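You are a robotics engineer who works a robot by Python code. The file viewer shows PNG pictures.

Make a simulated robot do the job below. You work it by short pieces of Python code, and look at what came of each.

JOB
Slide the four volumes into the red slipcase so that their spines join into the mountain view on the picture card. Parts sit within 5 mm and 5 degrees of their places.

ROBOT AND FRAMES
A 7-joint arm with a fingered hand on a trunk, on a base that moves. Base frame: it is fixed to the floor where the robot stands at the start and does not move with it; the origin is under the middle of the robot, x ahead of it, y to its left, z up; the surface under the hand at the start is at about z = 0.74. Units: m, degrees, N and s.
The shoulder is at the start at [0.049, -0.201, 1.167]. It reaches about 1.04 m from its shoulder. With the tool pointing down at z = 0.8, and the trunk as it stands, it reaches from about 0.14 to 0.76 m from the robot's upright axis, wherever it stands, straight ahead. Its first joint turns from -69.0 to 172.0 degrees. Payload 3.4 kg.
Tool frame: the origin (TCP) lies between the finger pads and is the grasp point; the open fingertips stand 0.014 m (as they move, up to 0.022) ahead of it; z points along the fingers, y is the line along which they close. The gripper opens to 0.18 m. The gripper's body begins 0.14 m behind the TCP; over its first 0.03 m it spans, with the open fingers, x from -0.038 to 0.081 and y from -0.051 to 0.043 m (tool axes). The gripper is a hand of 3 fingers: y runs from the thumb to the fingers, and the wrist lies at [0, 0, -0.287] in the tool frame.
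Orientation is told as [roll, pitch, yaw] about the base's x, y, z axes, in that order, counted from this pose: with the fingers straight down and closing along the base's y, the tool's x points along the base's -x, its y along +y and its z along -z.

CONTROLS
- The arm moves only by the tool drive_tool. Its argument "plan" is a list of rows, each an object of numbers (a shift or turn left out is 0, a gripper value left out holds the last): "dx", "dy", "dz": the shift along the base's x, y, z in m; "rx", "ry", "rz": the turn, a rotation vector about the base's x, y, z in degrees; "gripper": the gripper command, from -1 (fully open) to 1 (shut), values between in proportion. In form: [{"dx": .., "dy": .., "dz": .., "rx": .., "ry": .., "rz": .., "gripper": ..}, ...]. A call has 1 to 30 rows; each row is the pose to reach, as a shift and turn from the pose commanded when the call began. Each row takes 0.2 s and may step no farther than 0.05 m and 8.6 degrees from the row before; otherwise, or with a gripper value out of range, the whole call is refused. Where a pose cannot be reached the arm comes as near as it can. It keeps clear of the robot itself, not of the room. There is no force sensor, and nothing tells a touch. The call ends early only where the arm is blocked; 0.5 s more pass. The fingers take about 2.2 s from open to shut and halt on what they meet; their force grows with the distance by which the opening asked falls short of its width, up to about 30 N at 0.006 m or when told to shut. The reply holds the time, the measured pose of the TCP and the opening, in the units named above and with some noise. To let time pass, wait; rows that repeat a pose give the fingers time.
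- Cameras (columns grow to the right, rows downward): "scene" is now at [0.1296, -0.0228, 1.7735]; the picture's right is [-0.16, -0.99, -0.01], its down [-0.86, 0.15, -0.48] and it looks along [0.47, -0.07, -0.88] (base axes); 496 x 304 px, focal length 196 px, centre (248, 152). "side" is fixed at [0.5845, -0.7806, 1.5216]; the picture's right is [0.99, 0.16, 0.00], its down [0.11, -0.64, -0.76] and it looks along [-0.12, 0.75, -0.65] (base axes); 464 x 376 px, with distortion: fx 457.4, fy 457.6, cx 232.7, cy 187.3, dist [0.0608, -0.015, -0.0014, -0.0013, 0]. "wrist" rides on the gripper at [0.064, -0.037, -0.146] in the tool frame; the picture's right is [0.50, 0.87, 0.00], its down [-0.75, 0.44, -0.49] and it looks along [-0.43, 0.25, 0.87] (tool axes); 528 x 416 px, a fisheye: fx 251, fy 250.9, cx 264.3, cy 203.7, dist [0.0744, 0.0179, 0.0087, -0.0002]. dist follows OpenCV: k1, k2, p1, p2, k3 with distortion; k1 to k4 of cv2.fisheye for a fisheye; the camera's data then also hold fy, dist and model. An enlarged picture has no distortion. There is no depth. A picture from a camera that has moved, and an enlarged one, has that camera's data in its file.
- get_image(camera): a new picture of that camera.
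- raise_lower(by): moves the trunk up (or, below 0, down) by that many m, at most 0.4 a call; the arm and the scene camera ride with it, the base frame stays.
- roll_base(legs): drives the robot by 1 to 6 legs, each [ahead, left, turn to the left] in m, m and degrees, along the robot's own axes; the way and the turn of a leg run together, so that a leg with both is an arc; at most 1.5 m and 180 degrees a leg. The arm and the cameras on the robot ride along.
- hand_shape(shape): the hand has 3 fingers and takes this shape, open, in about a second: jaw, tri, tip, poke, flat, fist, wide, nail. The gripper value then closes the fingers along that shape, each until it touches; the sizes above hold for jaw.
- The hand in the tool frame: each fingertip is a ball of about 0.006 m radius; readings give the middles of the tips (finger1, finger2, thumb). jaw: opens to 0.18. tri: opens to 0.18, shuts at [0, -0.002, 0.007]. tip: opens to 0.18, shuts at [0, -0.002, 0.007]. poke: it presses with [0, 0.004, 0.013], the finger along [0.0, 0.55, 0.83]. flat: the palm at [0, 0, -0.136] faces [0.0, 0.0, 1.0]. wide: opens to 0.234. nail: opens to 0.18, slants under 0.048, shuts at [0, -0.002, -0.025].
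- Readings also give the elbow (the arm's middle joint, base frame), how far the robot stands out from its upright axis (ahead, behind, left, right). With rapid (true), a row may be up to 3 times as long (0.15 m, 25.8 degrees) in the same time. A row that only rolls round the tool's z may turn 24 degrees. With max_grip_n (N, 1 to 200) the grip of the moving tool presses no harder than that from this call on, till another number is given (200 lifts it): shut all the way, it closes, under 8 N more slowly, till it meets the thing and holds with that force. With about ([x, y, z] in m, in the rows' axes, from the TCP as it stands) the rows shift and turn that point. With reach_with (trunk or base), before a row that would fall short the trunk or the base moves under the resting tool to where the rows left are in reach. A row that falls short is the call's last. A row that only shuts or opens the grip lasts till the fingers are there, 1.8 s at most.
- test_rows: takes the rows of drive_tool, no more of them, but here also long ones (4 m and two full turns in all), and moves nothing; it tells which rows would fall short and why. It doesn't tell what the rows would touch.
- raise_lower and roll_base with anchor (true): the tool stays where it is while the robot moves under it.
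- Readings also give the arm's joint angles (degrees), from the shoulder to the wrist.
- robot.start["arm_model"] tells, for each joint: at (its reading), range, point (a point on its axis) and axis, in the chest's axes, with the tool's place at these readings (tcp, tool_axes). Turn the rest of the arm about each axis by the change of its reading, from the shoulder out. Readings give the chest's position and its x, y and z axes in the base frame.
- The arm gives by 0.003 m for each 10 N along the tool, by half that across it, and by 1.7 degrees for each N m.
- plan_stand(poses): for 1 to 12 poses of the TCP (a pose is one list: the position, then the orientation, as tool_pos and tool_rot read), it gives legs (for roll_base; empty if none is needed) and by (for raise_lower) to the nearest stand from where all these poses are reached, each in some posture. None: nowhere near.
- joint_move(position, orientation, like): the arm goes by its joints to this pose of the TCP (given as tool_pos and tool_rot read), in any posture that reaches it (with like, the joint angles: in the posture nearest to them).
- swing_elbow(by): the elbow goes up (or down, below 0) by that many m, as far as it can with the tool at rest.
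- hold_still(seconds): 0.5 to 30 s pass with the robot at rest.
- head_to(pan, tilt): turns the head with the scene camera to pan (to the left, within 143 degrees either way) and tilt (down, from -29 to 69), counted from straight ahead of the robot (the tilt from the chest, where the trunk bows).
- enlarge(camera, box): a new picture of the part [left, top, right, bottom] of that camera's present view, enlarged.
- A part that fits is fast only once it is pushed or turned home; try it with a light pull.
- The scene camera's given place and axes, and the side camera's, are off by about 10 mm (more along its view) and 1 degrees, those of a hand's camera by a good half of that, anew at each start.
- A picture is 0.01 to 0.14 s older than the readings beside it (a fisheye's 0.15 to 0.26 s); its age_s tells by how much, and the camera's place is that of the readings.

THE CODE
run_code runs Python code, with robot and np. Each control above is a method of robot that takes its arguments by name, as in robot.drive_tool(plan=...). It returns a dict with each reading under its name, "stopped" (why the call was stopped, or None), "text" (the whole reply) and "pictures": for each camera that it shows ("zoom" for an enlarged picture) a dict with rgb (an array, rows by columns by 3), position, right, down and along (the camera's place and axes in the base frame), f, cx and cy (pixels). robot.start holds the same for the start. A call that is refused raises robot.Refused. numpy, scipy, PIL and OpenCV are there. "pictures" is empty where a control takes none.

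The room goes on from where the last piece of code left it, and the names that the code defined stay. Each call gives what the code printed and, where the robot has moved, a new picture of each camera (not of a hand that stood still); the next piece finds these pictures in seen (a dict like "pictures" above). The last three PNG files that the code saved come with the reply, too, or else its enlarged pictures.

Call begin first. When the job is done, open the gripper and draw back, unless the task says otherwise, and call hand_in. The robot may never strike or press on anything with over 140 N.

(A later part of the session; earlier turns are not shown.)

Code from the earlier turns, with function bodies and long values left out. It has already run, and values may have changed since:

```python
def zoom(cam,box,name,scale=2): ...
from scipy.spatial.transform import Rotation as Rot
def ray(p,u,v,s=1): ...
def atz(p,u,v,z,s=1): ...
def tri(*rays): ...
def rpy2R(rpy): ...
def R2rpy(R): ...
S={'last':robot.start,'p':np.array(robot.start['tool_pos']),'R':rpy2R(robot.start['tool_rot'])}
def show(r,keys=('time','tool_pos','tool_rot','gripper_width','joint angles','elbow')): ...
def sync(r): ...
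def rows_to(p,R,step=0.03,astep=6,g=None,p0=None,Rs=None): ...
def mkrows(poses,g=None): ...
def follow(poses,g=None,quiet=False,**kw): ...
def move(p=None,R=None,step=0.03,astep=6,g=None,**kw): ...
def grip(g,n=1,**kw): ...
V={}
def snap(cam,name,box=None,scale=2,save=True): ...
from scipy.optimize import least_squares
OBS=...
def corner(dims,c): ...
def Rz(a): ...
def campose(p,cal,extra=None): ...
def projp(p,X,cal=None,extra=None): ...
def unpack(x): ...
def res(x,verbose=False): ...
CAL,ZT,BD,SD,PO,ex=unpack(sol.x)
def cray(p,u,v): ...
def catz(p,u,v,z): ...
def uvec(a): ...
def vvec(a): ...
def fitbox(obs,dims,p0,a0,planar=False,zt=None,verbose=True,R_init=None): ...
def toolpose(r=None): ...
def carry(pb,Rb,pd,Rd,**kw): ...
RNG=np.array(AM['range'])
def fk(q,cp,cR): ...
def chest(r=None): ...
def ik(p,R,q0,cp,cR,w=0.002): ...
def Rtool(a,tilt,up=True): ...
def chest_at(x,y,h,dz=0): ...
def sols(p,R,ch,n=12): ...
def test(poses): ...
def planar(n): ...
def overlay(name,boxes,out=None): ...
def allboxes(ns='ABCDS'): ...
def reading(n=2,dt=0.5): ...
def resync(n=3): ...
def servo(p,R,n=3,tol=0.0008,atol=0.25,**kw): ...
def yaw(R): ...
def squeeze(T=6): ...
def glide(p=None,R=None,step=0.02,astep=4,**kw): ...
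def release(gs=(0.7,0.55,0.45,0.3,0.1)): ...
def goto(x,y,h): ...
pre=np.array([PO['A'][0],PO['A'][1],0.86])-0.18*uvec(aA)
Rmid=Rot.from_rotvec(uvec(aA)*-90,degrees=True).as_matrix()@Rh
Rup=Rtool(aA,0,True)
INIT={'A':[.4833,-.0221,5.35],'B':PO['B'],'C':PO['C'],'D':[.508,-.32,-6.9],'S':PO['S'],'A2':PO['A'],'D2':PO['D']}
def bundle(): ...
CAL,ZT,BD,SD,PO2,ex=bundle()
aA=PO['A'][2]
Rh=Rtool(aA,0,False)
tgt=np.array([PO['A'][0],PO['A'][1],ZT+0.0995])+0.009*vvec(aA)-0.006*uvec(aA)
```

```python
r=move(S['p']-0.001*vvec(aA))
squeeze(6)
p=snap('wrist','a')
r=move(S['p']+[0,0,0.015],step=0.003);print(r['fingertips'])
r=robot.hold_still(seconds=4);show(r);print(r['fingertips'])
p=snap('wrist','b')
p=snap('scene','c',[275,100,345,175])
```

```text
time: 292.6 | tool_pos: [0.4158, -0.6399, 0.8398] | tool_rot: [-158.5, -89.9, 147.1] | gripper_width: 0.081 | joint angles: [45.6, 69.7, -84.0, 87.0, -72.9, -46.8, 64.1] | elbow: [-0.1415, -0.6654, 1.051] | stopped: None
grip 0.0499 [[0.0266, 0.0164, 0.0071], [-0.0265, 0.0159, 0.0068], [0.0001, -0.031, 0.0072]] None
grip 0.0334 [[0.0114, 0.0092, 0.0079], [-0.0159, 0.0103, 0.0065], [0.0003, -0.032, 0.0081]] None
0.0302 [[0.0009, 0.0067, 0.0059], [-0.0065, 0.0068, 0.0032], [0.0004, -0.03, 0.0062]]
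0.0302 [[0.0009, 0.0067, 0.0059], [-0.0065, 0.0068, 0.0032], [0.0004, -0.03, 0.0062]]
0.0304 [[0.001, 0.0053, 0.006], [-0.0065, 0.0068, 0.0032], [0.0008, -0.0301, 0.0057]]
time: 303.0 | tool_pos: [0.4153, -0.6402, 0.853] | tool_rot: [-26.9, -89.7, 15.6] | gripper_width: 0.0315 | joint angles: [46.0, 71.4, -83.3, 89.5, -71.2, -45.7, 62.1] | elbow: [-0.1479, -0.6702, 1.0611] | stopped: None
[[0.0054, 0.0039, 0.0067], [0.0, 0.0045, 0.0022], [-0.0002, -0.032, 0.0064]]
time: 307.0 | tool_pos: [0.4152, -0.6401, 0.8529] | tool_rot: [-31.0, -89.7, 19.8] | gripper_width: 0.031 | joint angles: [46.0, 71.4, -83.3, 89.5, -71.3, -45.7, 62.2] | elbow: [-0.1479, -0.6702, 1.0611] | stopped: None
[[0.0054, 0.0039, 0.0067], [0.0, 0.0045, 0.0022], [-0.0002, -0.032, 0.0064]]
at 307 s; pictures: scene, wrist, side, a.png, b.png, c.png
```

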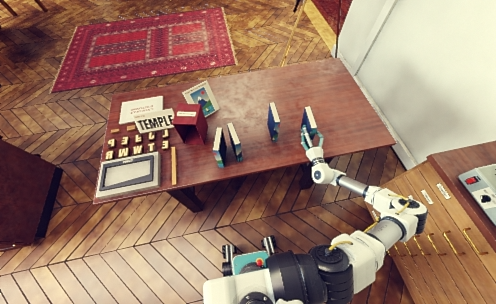

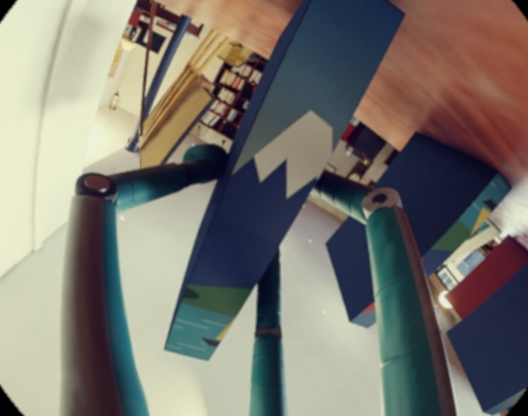

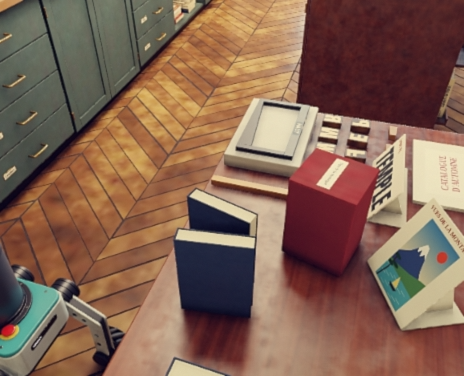

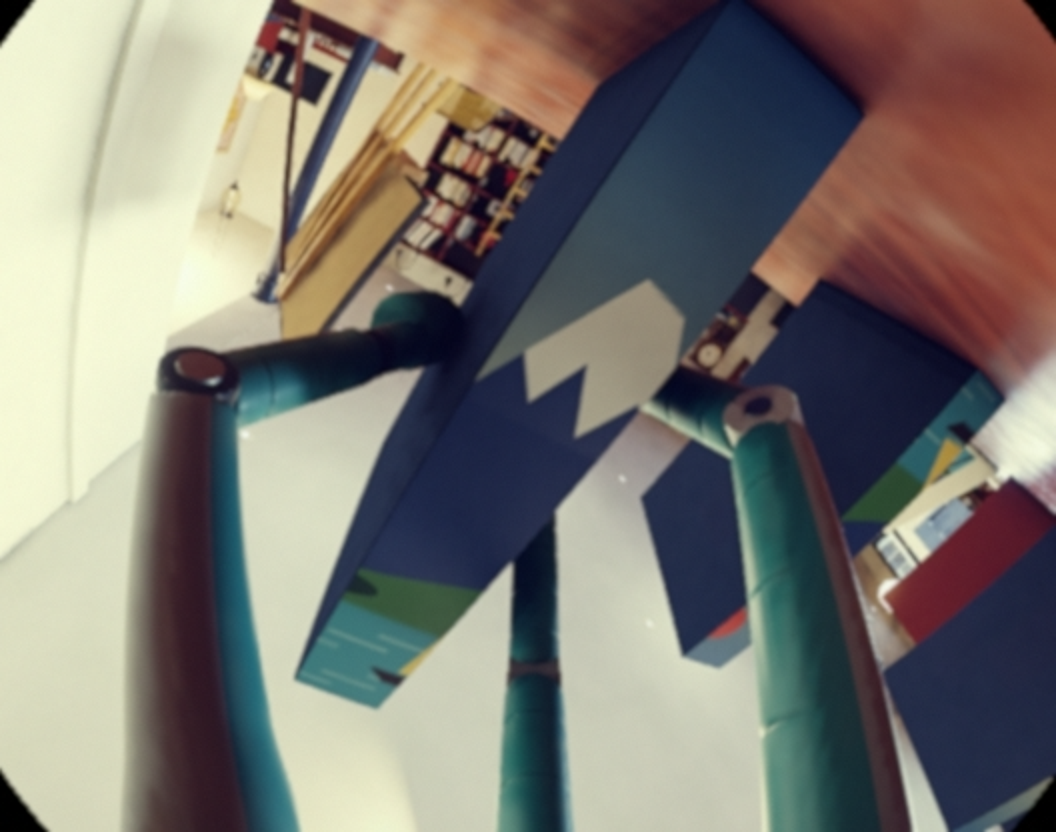

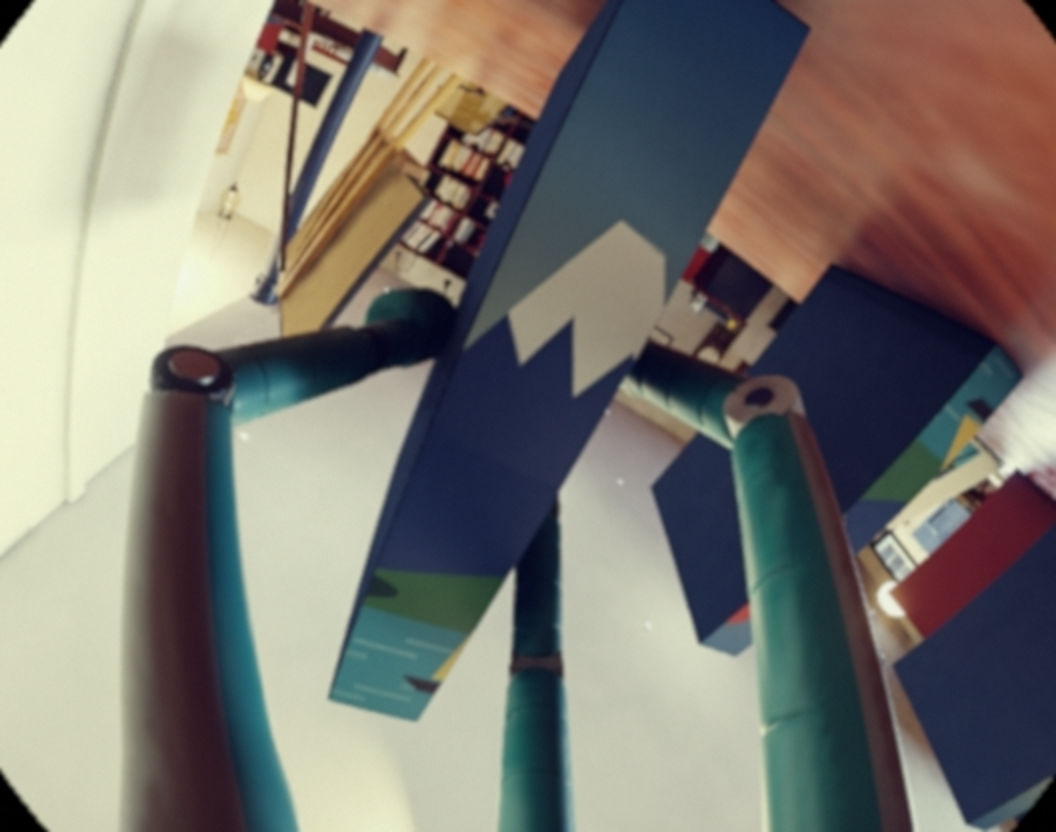

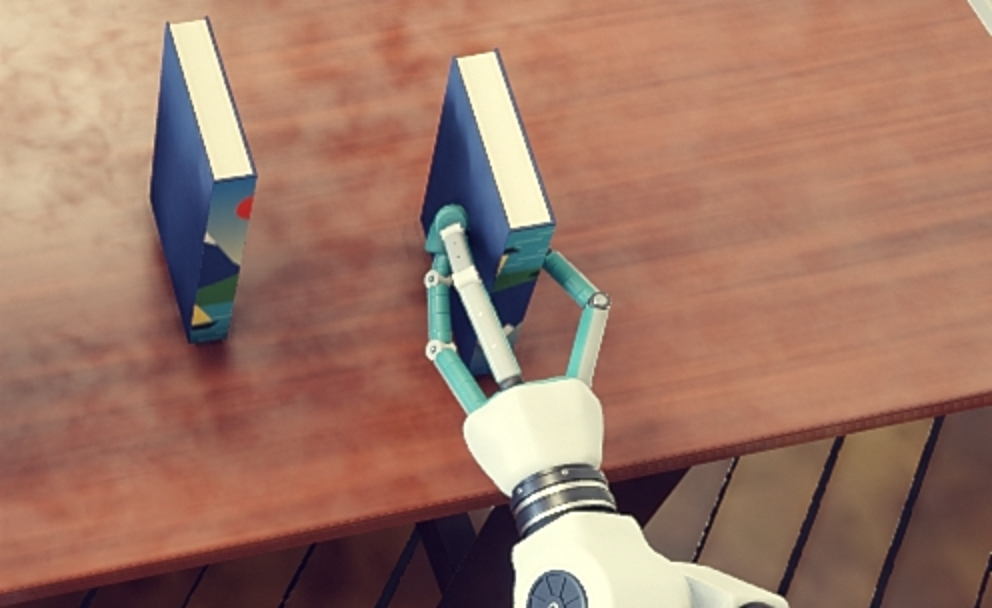

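```python
pb,Rb=fitbox({'b':dict(nlb=(810,29),nrt=(329,698),nlt=(418,721),frb=(557,80)),'c':dict(nlt=(508,230),nrt=(555,224),flt=(455,56),frt=(497,48),flb=(420,216))},BD,[0.42,-0.65,0.75],-12)
def pinchinfo(pb,Rb):
    tp,tR=toolpose();ft=np.array(S['last']['fingertips'])
    print('tips in book frame (rel. centre)',(Rb.T@((tR@ft.T).T+tp-(pb+Rb@[0,0,BD[2]/2])).T).T)
    print('lowest',min((pb+Rb@corner(BD,c))[2] for c in ('nlb','nrb','flb','frb'))-ZT)
pinchinfo(pb,Rb)
```

```text
pos(bottom centre) [ 0.4212 -0.665   0.7518] rpy [ -5.92  -3.13 -12.73] rms 2.42 max 5.6
tips in book frame (rel. centre) [[ 0.0006  0.0168 -0.0014]
 [-0.0036  0.0168  0.0043]
 [ 0.0015 -0.0194  0.0005]]
lowest 0.005623212753190665
at 307 s; pictures: none, as the robot has not moved
```

```python
r=glide(S['p']+[0,-0.05,0.025],step=0.008);print(r['fingertips'])
Rmid=Rot.from_rotvec(uvec(aA)*-90,degrees=True).as_matrix()@S['R']
r=glide(R=Rmid,astep=5);print(r['fingertips'])
p=snap('scene','c',[275,100,345,175])
```

```text
time: 309.8 | tool_pos: [0.4159, -0.6901, 0.8782] | tool_rot: [-29.8, -89.7, 18.4] | gripper_width: 0.031 | joint angles: [48.1, 75.1, -81.4, 86.1, -76.4, -40.0, 70.4] | elbow: [-0.1618, -0.6756, 1.0837] | stopped: None
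[[0.0054, 0.0039, 0.0067], [-0.0017, 0.0054, 0.0015], [-0.0002, -0.032, 0.0064]]
time: 315.7 | tool_pos: [0.416, -0.689, 0.8785] | tool_rot: [-89.6, -0.3, 78.3] | gripper_width: 0.0299 | joint angles: [53.8, 75.4, -88.4, 86.8, -74.3, -41.5, -19.6] | elbow: [-0.1577, -0.674, 1.0894] | stopped: None
[[0.003, 0.006, 0.0075], [-0.002, 0.0066, 0.0033], [0.0005, -0.0298, 0.0057]]
at 316 s; pictures: scene, wrist, side, c.png
```

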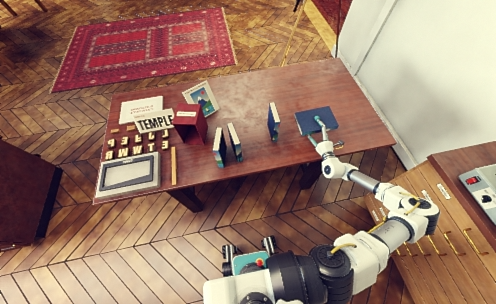

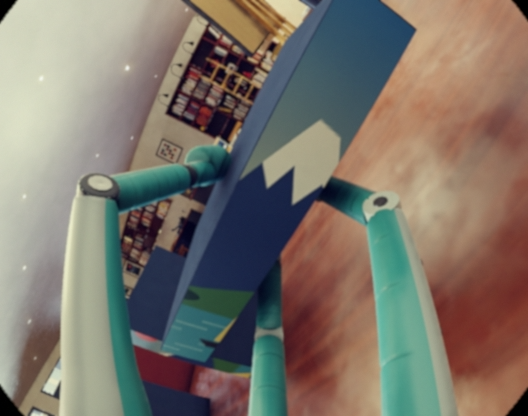

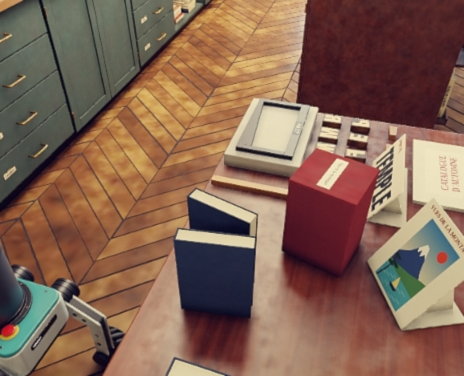

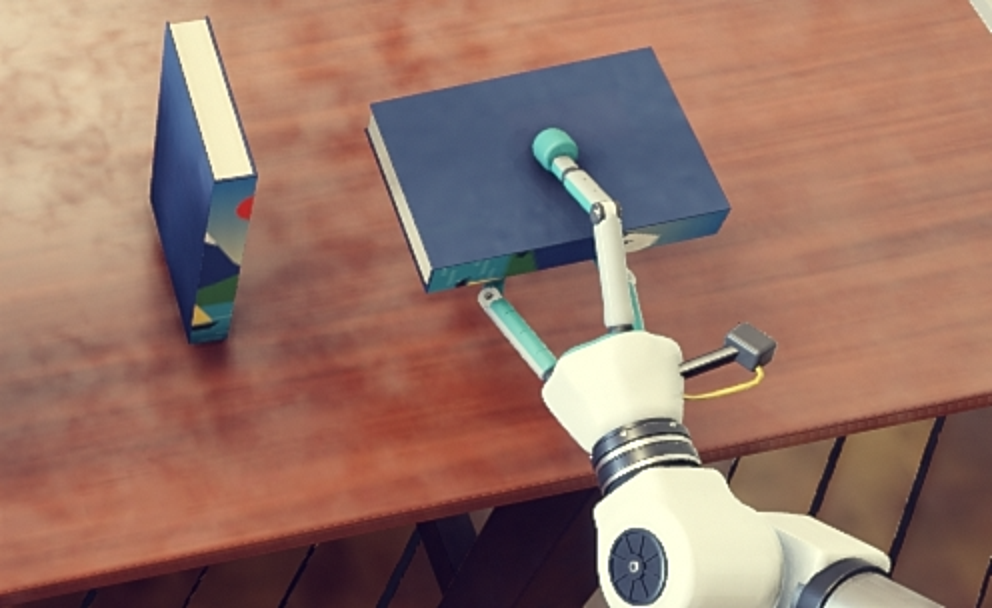

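```python
Rup=Rot.from_rotvec(uvec(aA)*-90,degrees=True).as_matrix()@S['R']
r=glide(R=Rup,astep=5);print(r['fingertips'])
r=robot.hold_still(seconds=3);S['last']=r;print(r['fingertips'])
p=snap('wrist','b')
p=snap('scene','c',[275,100,345,175])
```

```text
time: 322.1 | tool_pos: [0.415, -0.6896, 0.8789] | tool_rot: [-63.0, 89.9, 105.5] | gripper_width: 0.0299 | joint angles: [55.7, 75.1, -91.2, 86.1, -74.7, -42.4, -108.8] | elbow: [-0.1544, -0.6744, 1.0947] | stopped: None
[[0.0022, 0.0059, 0.0077], [-0.0026, 0.0065, 0.0034], [0.0005, -0.0298, 0.0057]]
[[0.0022, 0.0059, 0.0077], [-0.0026, 0.0065, 0.0034], [0.0005, -0.0298, 0.0057]]
at 325 s; pictures: scene, wrist, side, b.png, c.png
```

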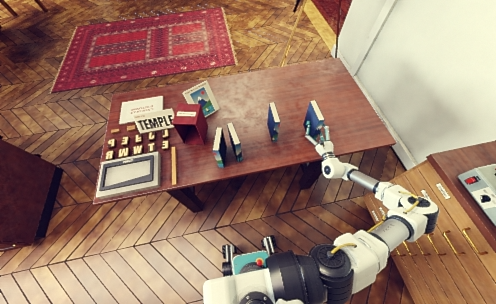

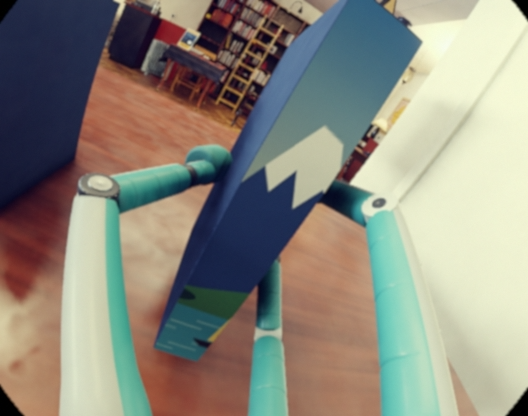

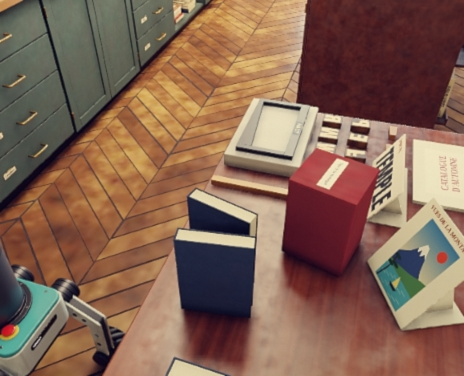

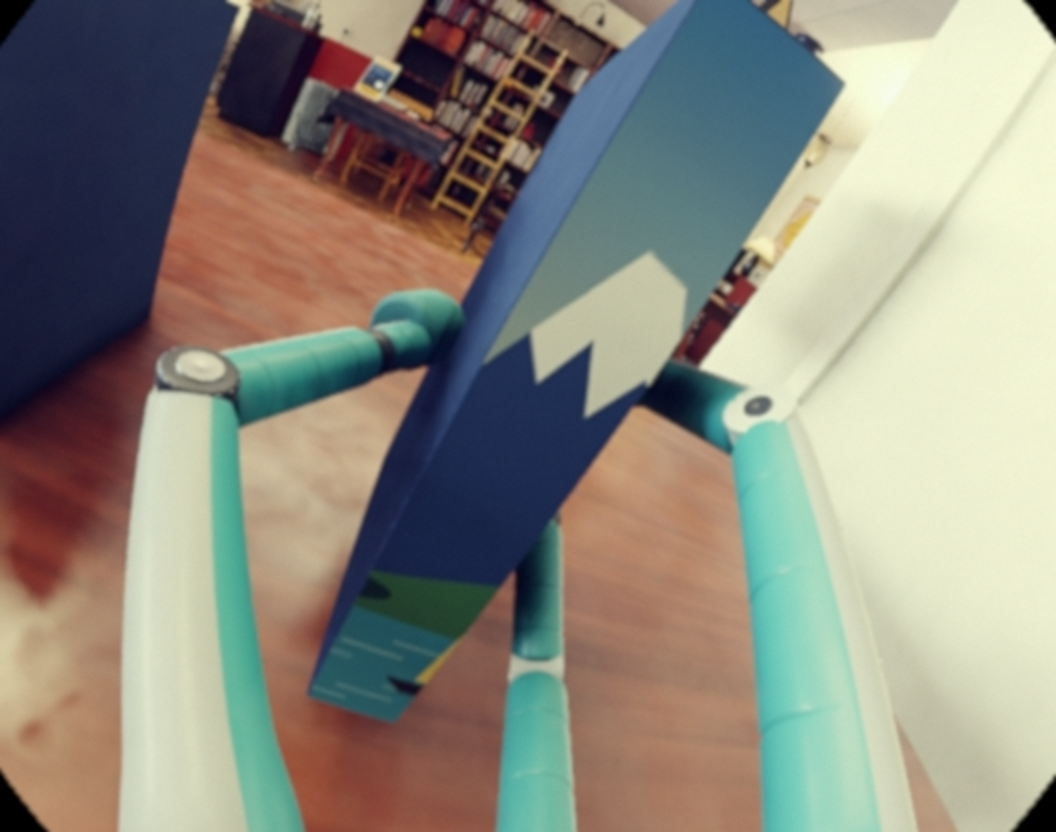

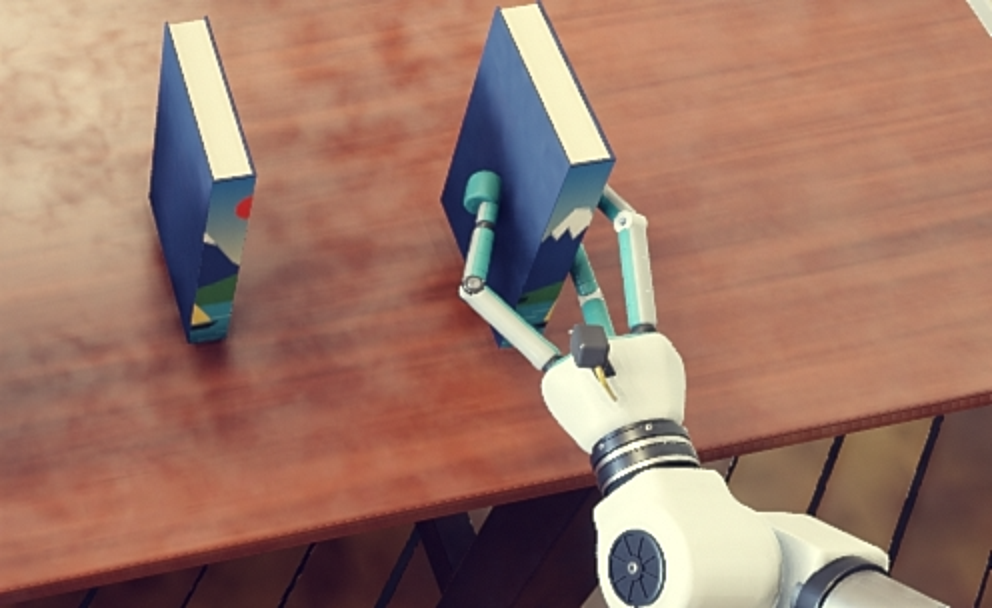

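```python
pb,Rb=fitbox({'b':dict(nrt=(845,84),nlb=(308,695),nrb=(396,722),flt=(575,96)),'c':dict(nlt=(569,166),nrt=(615,160),flt=(498,7),frt=(540,0),flb=(441,201),nlb=(502,348))},BD,[0.42,-0.69,0.78],-12)
pinchinfo(pb,Rb)
resync()
def inhand(pb,Rb):
    "remember the book's pose in the tool frame"
    S['hp']=S['R'].T@(pb-S['p']);S['hR']=S['R'].T@Rb
def toolfor(pd,Rd):
    R=Rd@S['hR'].T;return np.array(pd,float)-R@S['hp'],R
inhand(pb,Rb)
path=[([0.35,-0.66,0.775],Rz(-8)),([0.36,-0.36,0.775],Rz(-6)),([0.45,-0.36,0.765],Rz(-6))]
test([toolfor(*x) for x in path])
for x in path:
    r=glide(*toolfor(*x),step=0.018);print(r['fingertips'])
r=robot.hold_still(seconds=2);S['last']=r
p=snap('wrist','b')
p=snap('scene','c',[215,100,295,185])
```

```text
pos(bottom centre) [ 0.4177 -0.6805  0.7787] rpy [ -0.95   2.99 -10.13] rms 2.15 max 6.2
tips in book frame (rel. centre) [[ 0.0007 -0.0175  0.0018]
 [-0.0034 -0.0179 -0.0032]
 [-0.0003  0.0183  0.0007]]
lowest 0.03397474830807112
every row is in reach
fingertips at the last pose, as now bent (base frame): [[0.449, -0.377, 0.867], [0.445, -0.377, 0.862], [0.452, -0.341, 0.865]]
time: 328.5 | tool_pos: [0.3418, -0.6713, 0.8754] | tool_rot: [-161.4, 87.1, 8.6] | gripper_width: 0.0299 | joint angles: [49.7, 81.4, -92.7, 93.8, -79.6, -52.1, -105.3] | elbow: [-0.1931, -0.6837, 1.1132] | stopped: None
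[[0.0022, 0.0059, 0.0077], [-0.0026, 0.0065, 0.0034], [0.0005, -0.0298, 0.0057]]
time: 334.3 | tool_pos: [0.3521, -0.3701, 0.8739] | tool_rot: [-161.3, 87.1, 10.9] | gripper_width: 0.0299 | joint angles: [46.2, 55.8, -97.4, 115.0, -61.0, -75.5, -150.3] | elbow: [-0.0834, -0.6257, 0.9881] | stopped: None
[[0.0022, 0.0059, 0.0077], [-0.0026, 0.0065, 0.0034], [0.0005, -0.0298, 0.0057]]
time: 336.4 | tool_pos: [0.4419, -0.3694, 0.865] | tool_rot: [-161.6, 87.0, 10.7] | gripper_width: 0.0299 | joint angles: [51.3, 48.7, -94.8, 102.7, -55.9, -68.3, -148.0] | elbow: [-0.0392, -0.5991, 0.9792] | stopped: None
[[0.0022, 0.0059, 0.0077], [-0.0044, 0.006, 0.0035], [0.0005, -0.0298, 0.0057]]
at 338 s; pictures: scene, wrist, side, b.png, c.png
```

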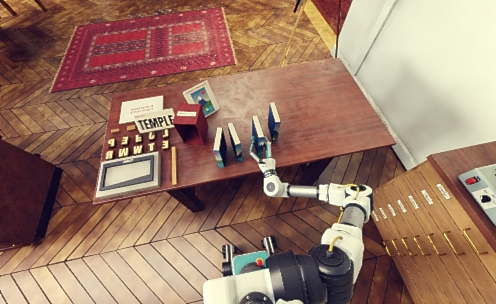

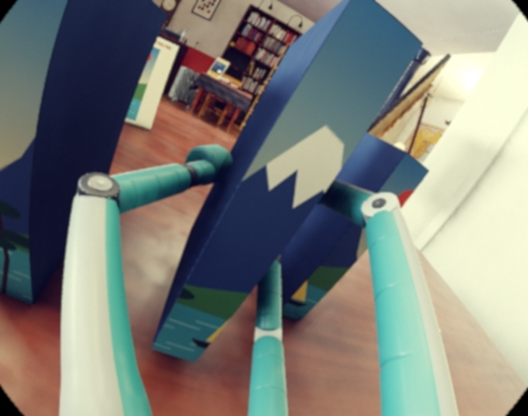

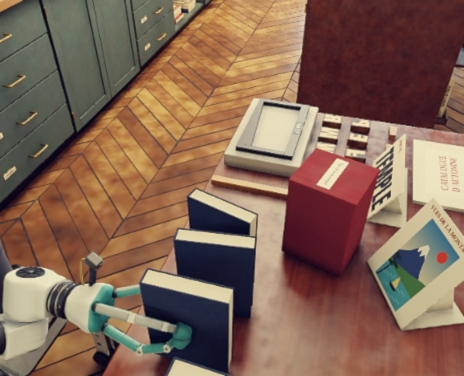

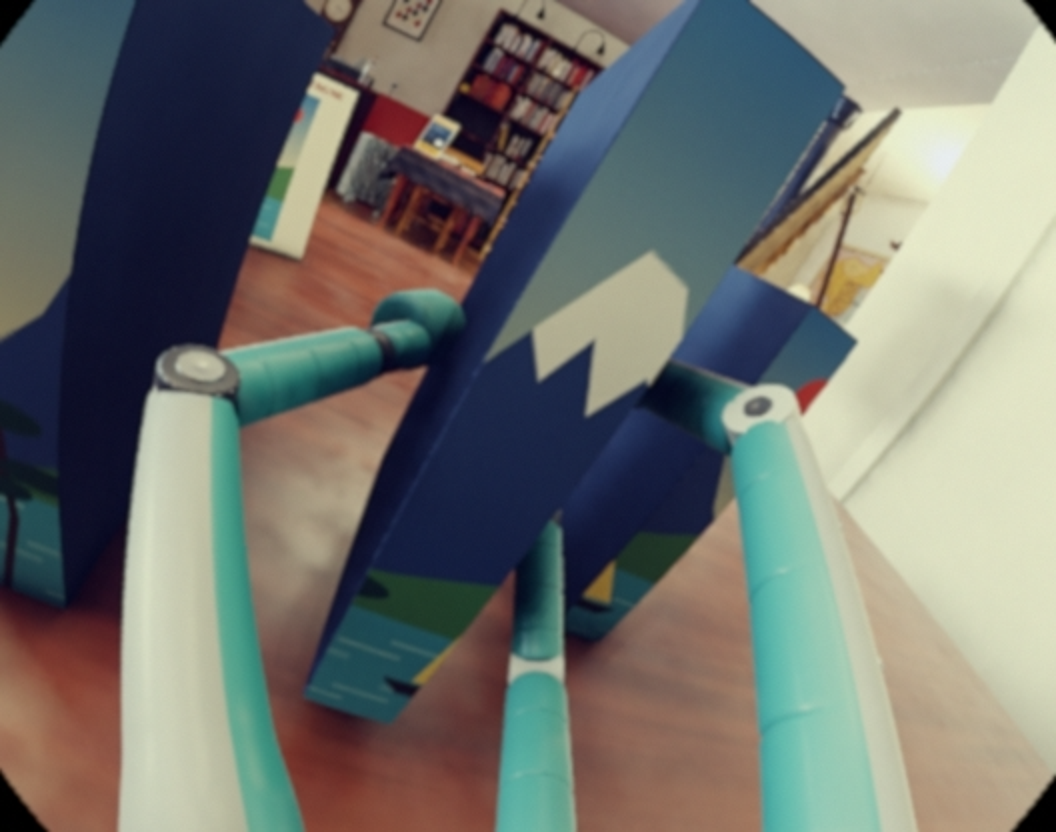

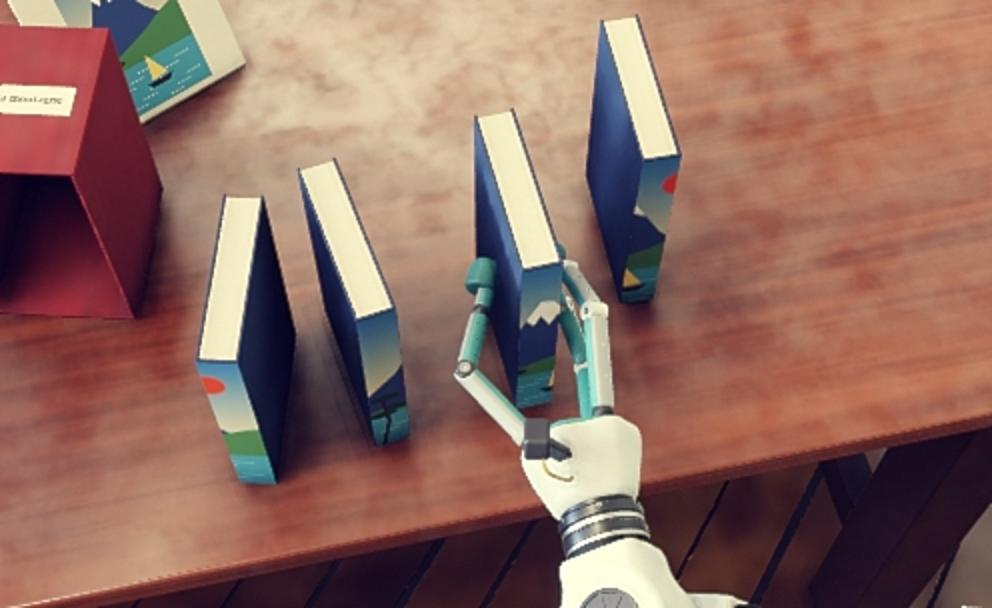

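```python
pb,Rb=fitbox({'b':dict(nrt=(846,86),nlb=(304,693),nrb=(391,723),flt=(577,96)),'c':dict(nlt=(522,268),nrt=(562,262),flt=(475,115),frt=(513,108),nlb=(517,408),nrb=(551,402))},BD,[0.45,-0.36,0.765],-6)
pinchinfo(pb,Rb);inhand(pb,Rb)
r=glide(*toolfor([0.45,-0.36,ZT+0.005],Rz(-6)),step=0.005,astep=1)
r=move(S['p']+[0,0,-0.007],step=0.0015)
p=snap('wrist','a')
release()
p=snap('wrist','b')
r=glide(S['p']-0.15*uvec(-6)+[0,0,0.01],step=0.015)
p=snap('scene','c',[215,100,295,185])
```

```text
pos(bottom centre) [ 0.4477 -0.3563  0.766 ] rpy [ 0.71  1.13 -6.37] rms 1.51 max 4.4
tips in book frame (rel. centre) [[ 0.0011 -0.0185  0.0023]
 [-0.0026 -0.0185 -0.0045]
 [ 0.0001  0.0172  0.0007]]
lowest 0.023533384722948525
time: 340.4 | tool_pos: [0.4434, -0.3723, 0.846] | tool_rot: [-174.0, 85.9, -1.4] | gripper_width: 0.0299 | joint angles: [50.1, 47.5, -95.3, 98.3, -59.5, -68.1, -144.4] | elbow: [-0.039, -0.5937, 0.9727] | stopped: None
time: 341.6 | tool_pos: [0.4435, -0.3728, 0.8413] | tool_rot: [-172.9, 85.7, -0.5] | gripper_width: 0.0298 | joint angles: [49.8, 47.1, -95.4, 97.3, -60.1, -68.2, -143.6] | elbow: [-0.0401, -0.5914, 0.9687] | stopped: None
grip 0.0287 [[0.0022, 0.0059, 0.0077], [-0.004, 0.0073, 0.0021], [0.0001, -0.0306, 0.0066]] None
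grip 0.0337 [[0.007, 0.0101, 0.0081], [-0.0084, 0.0102, 0.0036], [0.0001, -0.0306, 0.0066]] None
grip 0.052 [[0.0265, 0.0148, 0.0074], [-0.0283, 0.0158, 0.0069], [-0.0003, -0.0324, 0.0067]] None
grip 0.0639 [[0.0331, 0.0172, 0.0065], [-0.0318, 0.0181, 0.0064], [-0.0007, -0.038, 0.0071]] None
grip 0.0807 [[0.0401, 0.023, 0.0069], [-0.0405, 0.0236, 0.0067], [0.0003, -0.0465, 0.007]] None
time: 351.7 | tool_pos: [0.2931, -0.3564, 0.8481] | tool_rot: [-177.1, 86.1, -4.7] | gripper_width: 0.0807 | joint angles: [40.8, 55.9, -100.9, 115.6, -68.8, -81.6, -149.0] | elbow: [-0.1076, -0.6208, 0.9755] | stopped: None
at 352 s; pictures: scene, wrist, side, a.png, b.png, c.png
```

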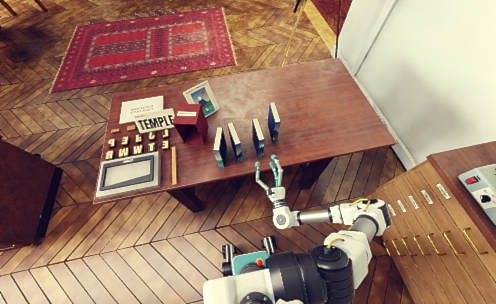

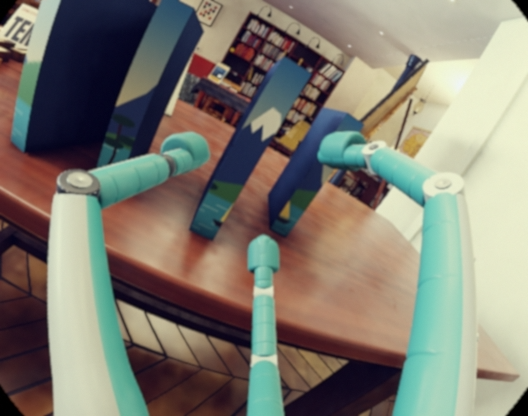

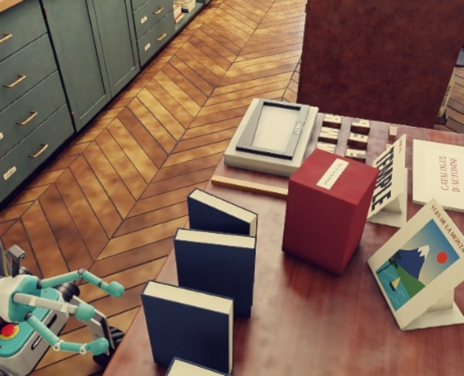

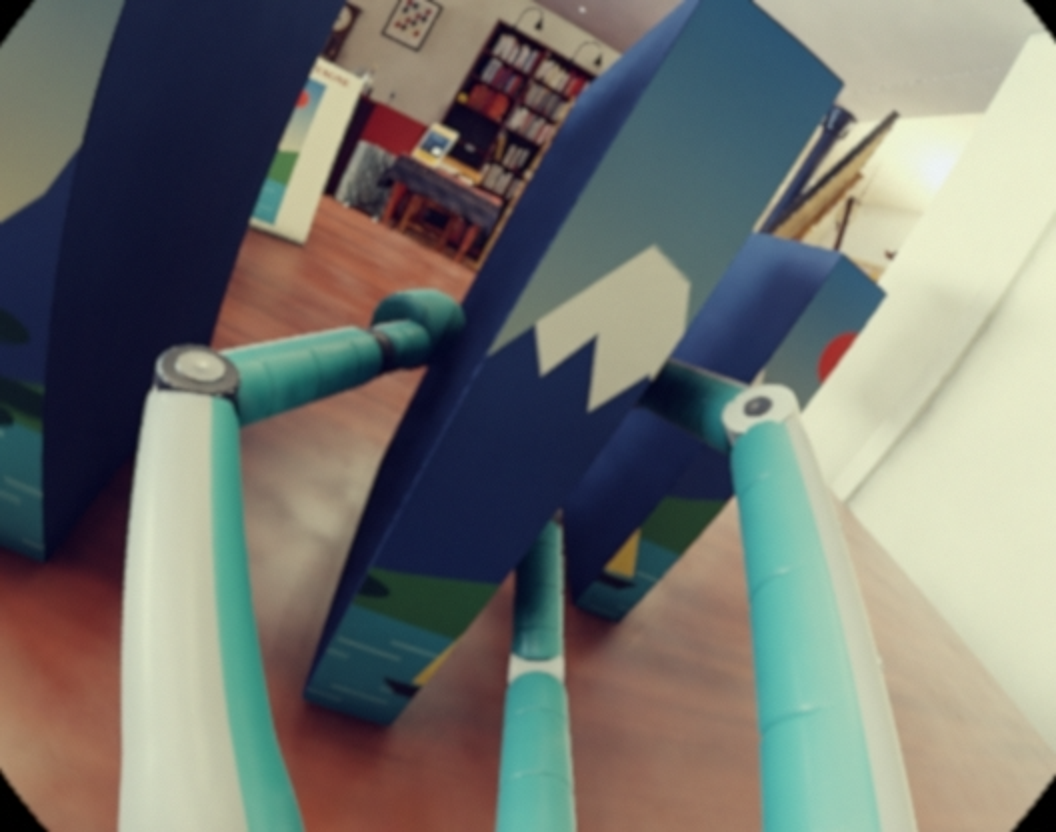

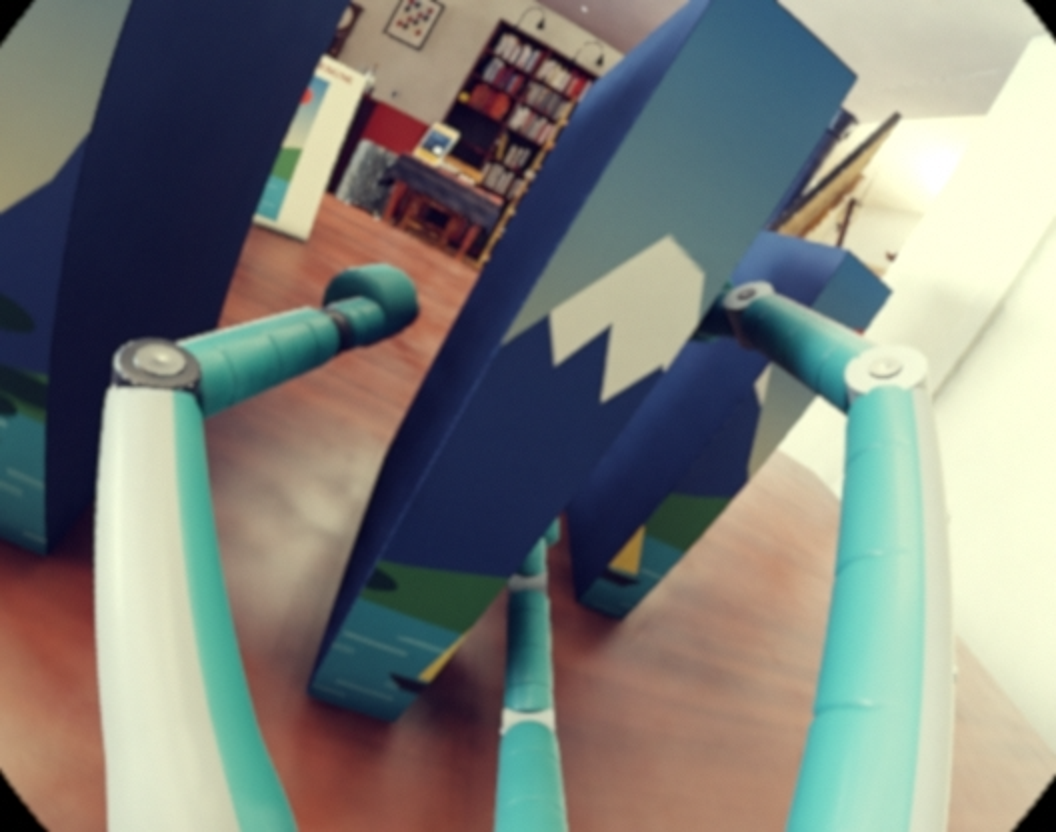

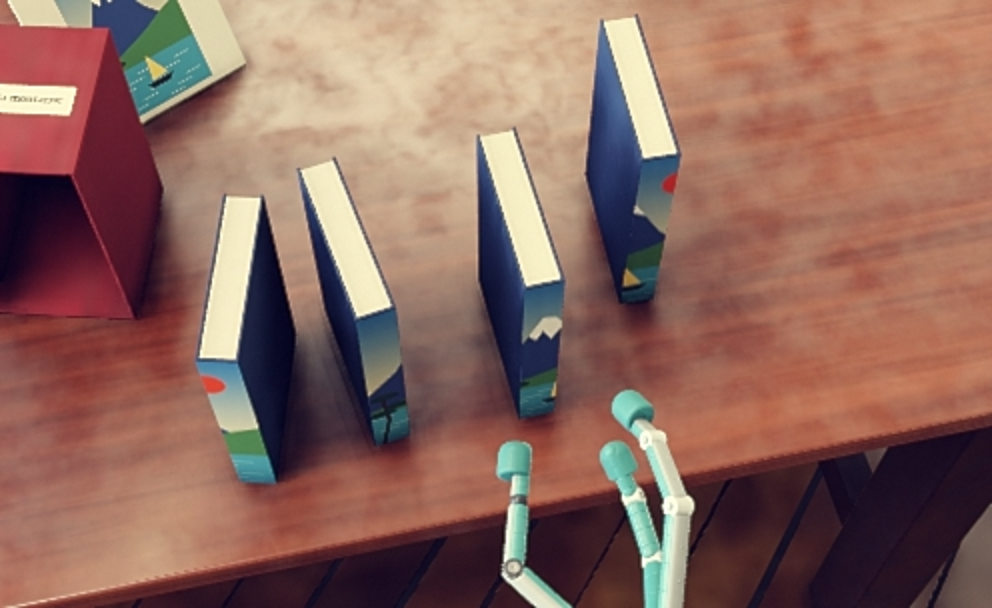

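```python
pb,Rb=fitbox({'c':dict(nlt=(524,287),nrt=(564,281),flt=(478,135),frt=(516,127),nlb=(519,418),nrb=(554,413),flb=(479,279))},BD,[0.45,-0.36,0.765],-6,planar=True)
PO['A']=np.array([pb[0],pb[1],yaw(Rb)])
def caseframe():
    a=PO['S'][2];return np.array([PO['S'][0],PO['S'][1],ZT])-SD[0]/2*uvec(a),uvec(a),vvec(a),a
def cf(u,v,z):
    F,U,W,a=caseframe();return F+u*U+v*W+[0,0,z]
def tocf(X):
    F,U,W,a=caseframe();d=np.atleast_2d(X)-F;return np.squeeze(np.stack([d@U,d@W,d[:,2]],1))
aS=PO['S'][2]
poses=[(np.array([PO[n][0],PO[n][1],0.89]),Rtool(PO[n][2],25)) for n in 'DACB']+[(np.array([PO['C'][0]-0.12,PO['C'][1],0.95]),Rtool(0,25)),(cf(-0.2,0.04,0.2),Rtool(aS,25)),(cf(-0.035,0.04,0.15),Rtool(aS,25)),(cf(-0.01,0.045,0.09),Rtool(aS,15)),(cf(-0.16,0.045,0.09),Rtool(aS,15))]
for st in ((-0.10,0.25,-24,0),(-0.08,0.30,-24,-0.08),(-0.15,0.22,-20,0),(-0.12,0.30,-30,0)):
    print(st,'cam in case frame',tocf(Rz(st[2])@[0.13,-0.02,0]+[st[0],st[1],0]));ch=chest_at(*st);q=np.array([40,80,-70,90,-70,-40,-110.])
    for p_,R_ in poses:
        q,e=ik(p_,R_,q,*ch);print(q.round(0),round(e,3),fk(q,*ch)[2][3].round(2))
```

```text
pos(bottom centre) [ 0.4511 -0.3611  0.7409] rpy [ 0.    0.   -6.85] rms 0.77 max 1.6
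(-0.1, 0.25, -24, 0) cam in case frame [-0.6251 -0.071  -0.7409]
[  62.   56.  -65.   60.  -60.   18. -137.] 0.002 [-0.07 -0.32  1.05]
[  50.   69.  -55.   91. -107.   17.  -87.] 0.005 [-0.16 -0.33  1.07]
[  46.   64.  -48.  104. -126.   27.  -72.] 0.001 [-0.14 -0.32  1.04]
[ 113.   36. -128.  123. -164.   70.   26.] 0.03 [ 0.07 -0.27  1.25]
[ 130.   87. -135.  123. -130.   18.  -51.] 0.007 [-0.24 -0.33  1.18]
[ 103.    5. -104.  121. -148.  105.   25.] 0.002 [ 0.22 -0.11  1.21]
[  99.    8. -108.   96. -155.   80.   16.] 0.0 [ 0.21 -0.13  1.18]
[  98.   -3. -126.   87. -164.   79.   34.] 0.001 [ 0.24 -0.07  1.16]
[  98.   -7. -125.  108. -162.  102.   41.] 0.0 [ 0.24 -0.05  1.16]
(-0.08, 0.3, -24, -0.08) cam in case frame [-0.6269 -0.0171 -0.7409]
[  70.   59.  -66.   56.  -59.   28. -138.] 0.002 [-0.05 -0.28  1.01]
[  70.   77.  -73.   89.  -80.   18. -107.] 0.003 [-0.16 -0.29  1.05]
[  70.   74.  -70.  102. -104.   22.  -83.] 0.002 [-0.14 -0.29  1.04]
[  65.   58.  -57.  126. -157.   71.  -26.] 0.002 [-0.05 -0.28  0.99]
[ 69.  95. -68. 117. -86.  19. -95.] 0.007 [-0.27 -0.26  1.1 ]
[  88.   19.  -77.  132. -156.  115.   -3.] 0.003 [ 0.19 -0.15  1.05]
[  85.   22.  -80.  107. -162.   87.  -10.] 0.0 [ 0.17 -0.16  1.03]
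[ 104.   10. -118.  100. -164.   80.   27.] 0.002 [ 0.22 -0.1   1.13]
[ 103.    7. -118.  122. -163.  104.   34.] 0.0 [ 0.23 -0.08  1.12]
(-0.15, 0.22, -20, 0) cam in case frame [-0.6577 -0.1094 -0.7409]
[  65.   57.  -70.   59.  -65.   15. -129.] 0.002 [-0.08 -0.35  1.06]
[  47.   67.  -48.   92. -120.   23.  -75.] 0.005 [-0.16 -0.36  1.05]
[  46.   60.  -45.  103. -133.   31.  -66.] 0.001 [-0.13 -0.34  1.02]
[  99.   42. -109.  118. -164.   74.   11.] 0.013 [ 0.04 -0.31  1.17]
[ 111.   84. -115.  124. -141.   26.  -36.] 0.003 [-0.23 -0.37  1.18]
[  96.    6.  -97.  114. -154.  106.   16.] 0.002 [ 0.19 -0.13  1.16]
[  92.    8. -100.   88. -159.   80.    7.] 0.0 [ 0.19 -0.14  1.14]
[  95.   -3. -122.   77. -164.   76.   29.] 0.001 [ 0.21 -0.07  1.14]
[  95.   -6. -122.  100. -162.   99.   37.] 0.0 [ 0.21 -0.06  1.15]
(-0.12, 0.3, -30, 0) cam in case frame [-0.6664 -0.0467 -0.7409]
[  69.   38.  -64.   34.  -51.   29. -157.] 0.004 [-0.02 -0.23  1.04]
[  74.   60.  -88.   77.  -62.    8. -126.] 0.003 [-0.15 -0.28  1.09]
[  71.   57.  -78.   88. -104.   16.  -88.] 0.005 [-0.14 -0.28  1.08]
[ 103.   39. -115.  113. -164.   60.   10.] 0.077 [-0.01 -0.25  1.2 ]
[ 137.   65. -147.  115. -160.    9.   -8.] 0.004 [-0.21 -0.27  1.27]
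[ 117.   -1. -116.  117. -142.   87.   35.] 0.002 [ 0.16 -0.05  1.3 ]
[ 109.   -1. -121.   88. -148.   65.   24.] 0.0 [ 0.17 -0.06  1.24]
[  99.   -8. -129.   79. -164.   69.   35.] 0.0 [ 0.19 -0.03  1.17]
[ 101.   -9. -129.  104. -163.   93.   43.] 0.0 [ 0.19 -0.02  1.18]
at 352 s; pictures: none, as the robot has not moved
```

```python
qref=np.array([45,65,-90,100,-65,-60,-130.])
def ik_el(p,R,q0,cp,cR,ez):
    def f(q):
        pp,RR,pts=fk(q,cp,cR)
        return np.r_[(pp-p)*100,Rot.from_matrix(RR@R.T).as_rotvec()*30,(pts[3][2]-ez)*3,0.0002*(q-q0)]
    s=least_squares(f,np.clip(q0,RNG[:,0]+1,RNG[:,1]-1),bounds=(RNG[:,0],RNG[:,1]))
    return s.x,np.linalg.norm(s.fun[:6])
for st in ((-0.15,0.1,-10,0),(-0.20,0.15,-15,0),(-0.15,0.32,-24,0),(-0.2,0.2,-10,0)):
    print(st,'cam in case frame',tocf(Rz(st[2])@[0.13,-0.02,0]+[st[0],st[1],0]));ch=chest_at(*st)
    for p_,R_ in poses:
        q,e=ik_el(p_,R_,qref,*ch,1.0);print(q.round(0),round(e,3),fk(q,*ch)[2][3].round(2))
```

```text
(-0.15, 0.1, -10, 0) cam in case frame [-0.6095 -0.1964 -0.7409]
[  71.   75.  -93.   96.   -8.  -20. -172.] 0.021 [-0.08 -0.49  1.11]
[  57.   80.  -84.  119.  -13.  -37. -172.] 0.02 [-0.12 -0.49  1.11]
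[  74.   70. -103.  124.  -13.  -46. -172.] 0.018 [-0.04 -0.48  1.1 ]
[  63.   42.  -92.  125.   -8.  -96. -172.] 0.0 [ 0.08 -0.38  1.  ]
[ 115.   86. -147.  144.  -18.  -48. -171.] 0.698 [-0.15 -0.49  1.16]
[  65.    4.  -93.  111.   -6. -115. -172.] 3.141 [ 0.2  -0.16  0.97]
[  70.    7.  -92.   90.    0.  -96. -171.] 0.0 [ 0.21 -0.18  1.  ]
[  71.    4. -108.   77.   -5.  -89. -156.] 0.0 [ 0.21 -0.16  1.  ]
[  72.   -0. -117.   96.   -1. -111. -148.] 0.0 [ 0.22 -0.14  1.  ]
(-0.2, 0.15, -15, 0) cam in case frame [-0.6749 -0.1821 -0.7409]
[  81.   61. -102.   76.   -4.  -10. -172.] 0.02 [-0.08 -0.42  1.11]
[  78.   69. -102.  104.   -8.  -28. -172.] 0.021 [-0.14 -0.44  1.11]
[  82.   61. -107.  111.   -9.  -35. -172.] 0.02 [-0.09 -0.42  1.11]
[  70.   39.  -95.  115.   -3.  -83. -172.] 0.004 [ 0.02 -0.35  1.03]
[ 105.   78. -130.  133.  -10.  -40. -172.] 0.03 [-0.19 -0.44  1.17]
[  71.    3.  -94.  107.    1. -111. -172.] 0.0 [ 0.14 -0.14  1.  ]
[  74.    4.  -95.   81.    4.  -84. -172.] 0.004 [ 0.15 -0.15  1.02]
[  71.    0. -106.   65.   -7.  -76. -158.] 0.0 [ 0.14 -0.12  1.  ]
[  72.    1. -114.   90.   -5. -100. -153.] 0.0 [ 0.14 -0.13  1.  ]
(-0.15, 0.32, -24, 0) cam in case frame [-0.6991 -0.027  -0.7409]
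[  66.   20.   41.   25. -143.   52. -166.] 0.003 [ 0.05 -0.16  1.01]
[  45.   55.  -36.   71.  -90.   28. -121.] 0.0 [-0.15 -0.23  1.  ]
[  81.   63. -103.   93.  -13.   -8. -172.] 0.021 [-0.14 -0.27  1.11]
[  77.   52. -101.  113.   -3.  -60. -172.] 0.013 [-0.07 -0.25  1.08]
[  17.   63.   -6.  105. -103.   37. -102.] 0.0 [-0.26 -0.23  1.  ]
[  75.   21.  -98.  123.    1. -102. -172.] 0.004 [ 0.09 -0.13  1.03]
[  78.   18.  -99.   93.    4.  -74. -172.] 0.007 [ 0.11 -0.11  1.05]
[  71.   14. -105.   78.  -14.  -67. -160.] 0.0 [ 0.11 -0.08  1.  ]
[  71.   18. -114.  104.  -16.  -91. -156.] 0.0 [ 0.09 -0.11  1.  ]
(-0.2, 0.2, -10, 0) cam in case frame [-0.6955 -0.1249 -0.7409]
[  42.   55.  -25.   60.  -97.   28. -117.] 0.0 [-0.08 -0.34  1.  ]
[  65.   78.  -88.  101.  -10.  -20. -172.] 0.021 [-0.15 -0.39  1.11]
[  76.   72. -101.  109.  -11.  -28. -172.] 0.021 [-0.11 -0.38  1.11]
[  67.   52.  -91.  118.   -4.  -78. -172.] 0.006 [-0.   -0.33  1.04]
[   8.   93.  -34.  130.  -12.  -30. -172.] 0.032 [-0.22 -0.39  1.17]
[  70.   15.  -92.  115.    0. -112. -172.] 0.0 [ 0.14 -0.14  1.  ]
[  74.   17.  -93.   89.    3.  -84. -172.] 0.004 [ 0.15 -0.15  1.02]
[  71.   13. -103.   74.   -9.  -77. -158.] 0.0 [ 0.15 -0.12  1.  ]
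[  71.   14. -112.   98.   -8. -100. -153.] 0.0 [ 0.15 -0.13  1.  ]
at 352 s; pictures: none, as the robot has not moved
```

```python
def mkposes(t,up,tp=20):
    return [(np.array([PO[n][0],PO[n][1],0.89]),Rtool(PO[n][2],t,up)) for n in 'DACB']+[(np.array([PO['C'][0]-0.12,PO['C'][1],0.95]),Rtool(0,t,up)),(cf(-0.2,0.04,0.2),Rtool(aS,t,up)),(cf(-0.035,0.04,0.15),Rtool(aS,t,up)),(cf(-0.01,0.045,0.09),Rtool(aS,tp,up)),(cf(-0.16,0.045,0.09),Rtool(aS,tp,up))]
def trial(st,t,up,q0,ez):
    print(st,t,up,ez,'cam',tocf(Rz(st[2])@[0.13,-0.02,0]+[st[0],st[1],0])[:2]);ch=chest_at(*st)
    for p_,R_ in mkposes(t,up):
        q,e=ik_el(p_,R_,np.array(q0,float),*ch,ez);print('  ',q.round(0),round(e,3),fk(q,*ch)[2][3].round(2))
trial((-0.12,0.28,-20,0),25,False,[45,65,-90,100,-35,-60,20],1.05)
trial((-0.12,0.28,-20,-0.1),35,True,[0,110,0,100,-70,40,-80],1.2)
trial((-0.12,0.28,-20,-0.2),30,True,[0,110,0,100,-70,40,-80],1.1)
```

```text
(-0.12, 0.28, -20, 0) 25 False 1.05 cam [-0.6544 -0.0424]
   [ 62.  57. -65.  53. -48.  20.  31.] 0.0 [-0.05 -0.29  1.05]
   [ 36.  71. -49. 102.  28. -19. -43.] 0.0 [-0.17 -0.29  1.05]
   [ 44.  69. -62. 111.  13. -23. -29.] 0.0 [-0.15 -0.3   1.05]
   [ 66.  56. -92. 122.  -7. -69.   5.] 0.0 [-0.05 -0.28  1.05]
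   [ 126.   94. -147.  128.    3.  -17.  -15.] 0.007 [-0.26 -0.29  1.14]
   [  78.   20. -104.  129.    4. -111.   17.] 0.0 [ 0.16 -0.15  1.05]
   [  78.   21. -102.  102.    4.  -83.   12.] 0.0 [ 0.16 -0.15  1.05]
   [  79.   17. -115.   91.   -2.  -77.   26.] 0.0 [ 0.17 -0.13  1.05]
   [  80.   16. -123.  113.   -3. -100.   33.] 0.0 [ 0.17 -0.13  1.05]
(-0.12, 0.28, -20, -0.1) 35 True 1.2 cam [-0.6544 -0.0424]
   [ -55.  130.   19.   67.   24.   16. -172.] 0.005 [-0.01 -0.28  1.17]
   [ -34.  119.    9.   96.  -11.    2. -147.] 0.0 [-0.11 -0.29  1.2 ]
   [-39. 121.  26.  98. -80.  11. -78.] 0.0 [-0.09 -0.29  1.2 ]
   [ -52.  131.   56.  116. -133.   58.   -2.] 0.0 [-0.01 -0.27  1.2 ]
   [  5. 111.  -7. 115. -76.  20. -87.] 0.0 [-0.23 -0.28  1.2 ]
   [ -66.  147.   88.  125. -127.   85.    5.] 5.758 [ 0.1  -0.21  1.17]
   [ -66.  147.   75.  104. -131.   61.   -4.] 7.557 [ 0.11 -0.21  1.17]
   [ -66.  147.   46.  116.    9.  -58. -146.] 10.841 [ 0.1  -0.22  1.15]
   [ -66.  147.   45.  136.    8.  -77. -142.] 9.774 [ 0.1  -0.22  1.15]
(-0.12, 0.28, -20, -0.2) 30 True 1.1 cam [-0.6544 -0.0424]
   [ -46.  128.   18.   67.   14.   18. -162.] 0.0 [-0.04 -0.28  1.1 ]
   [ -26.  115.   17.   91.  -49.   15. -110.] 0.0 [-0.15 -0.29  1.1 ]
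   [-32. 116.  32. 100. -78.  19. -82.] 0.0 [-0.13 -0.29  1.1 ]
   [ -50.  126.   68.  117. -128.   64.  -12.] 0.0 [-0.04 -0.28  1.1 ]
   [ 17. 110.  -7. 113. -69.  27. -91.] 0.0 [-0.26 -0.27  1.1 ]
   [ -62.  147.   97.  124. -123.   91.   -1.] 5.475 [ 0.09 -0.21  1.1 ]
   [ -66.  147.   86.  104. -132.   70.   -9.] 6.213 [ 0.1  -0.21  1.07]
   [ -66.  147.   57.  117.   18.  -65. -156.] 7.778 [ 0.1  -0.21  1.06]
   [ -66.  147.   59.  138.   18.  -86. -151.] 6.869 [ 0.1  -0.21  1.06]
at 352 s; pictures: none, as the robot has not moved
```

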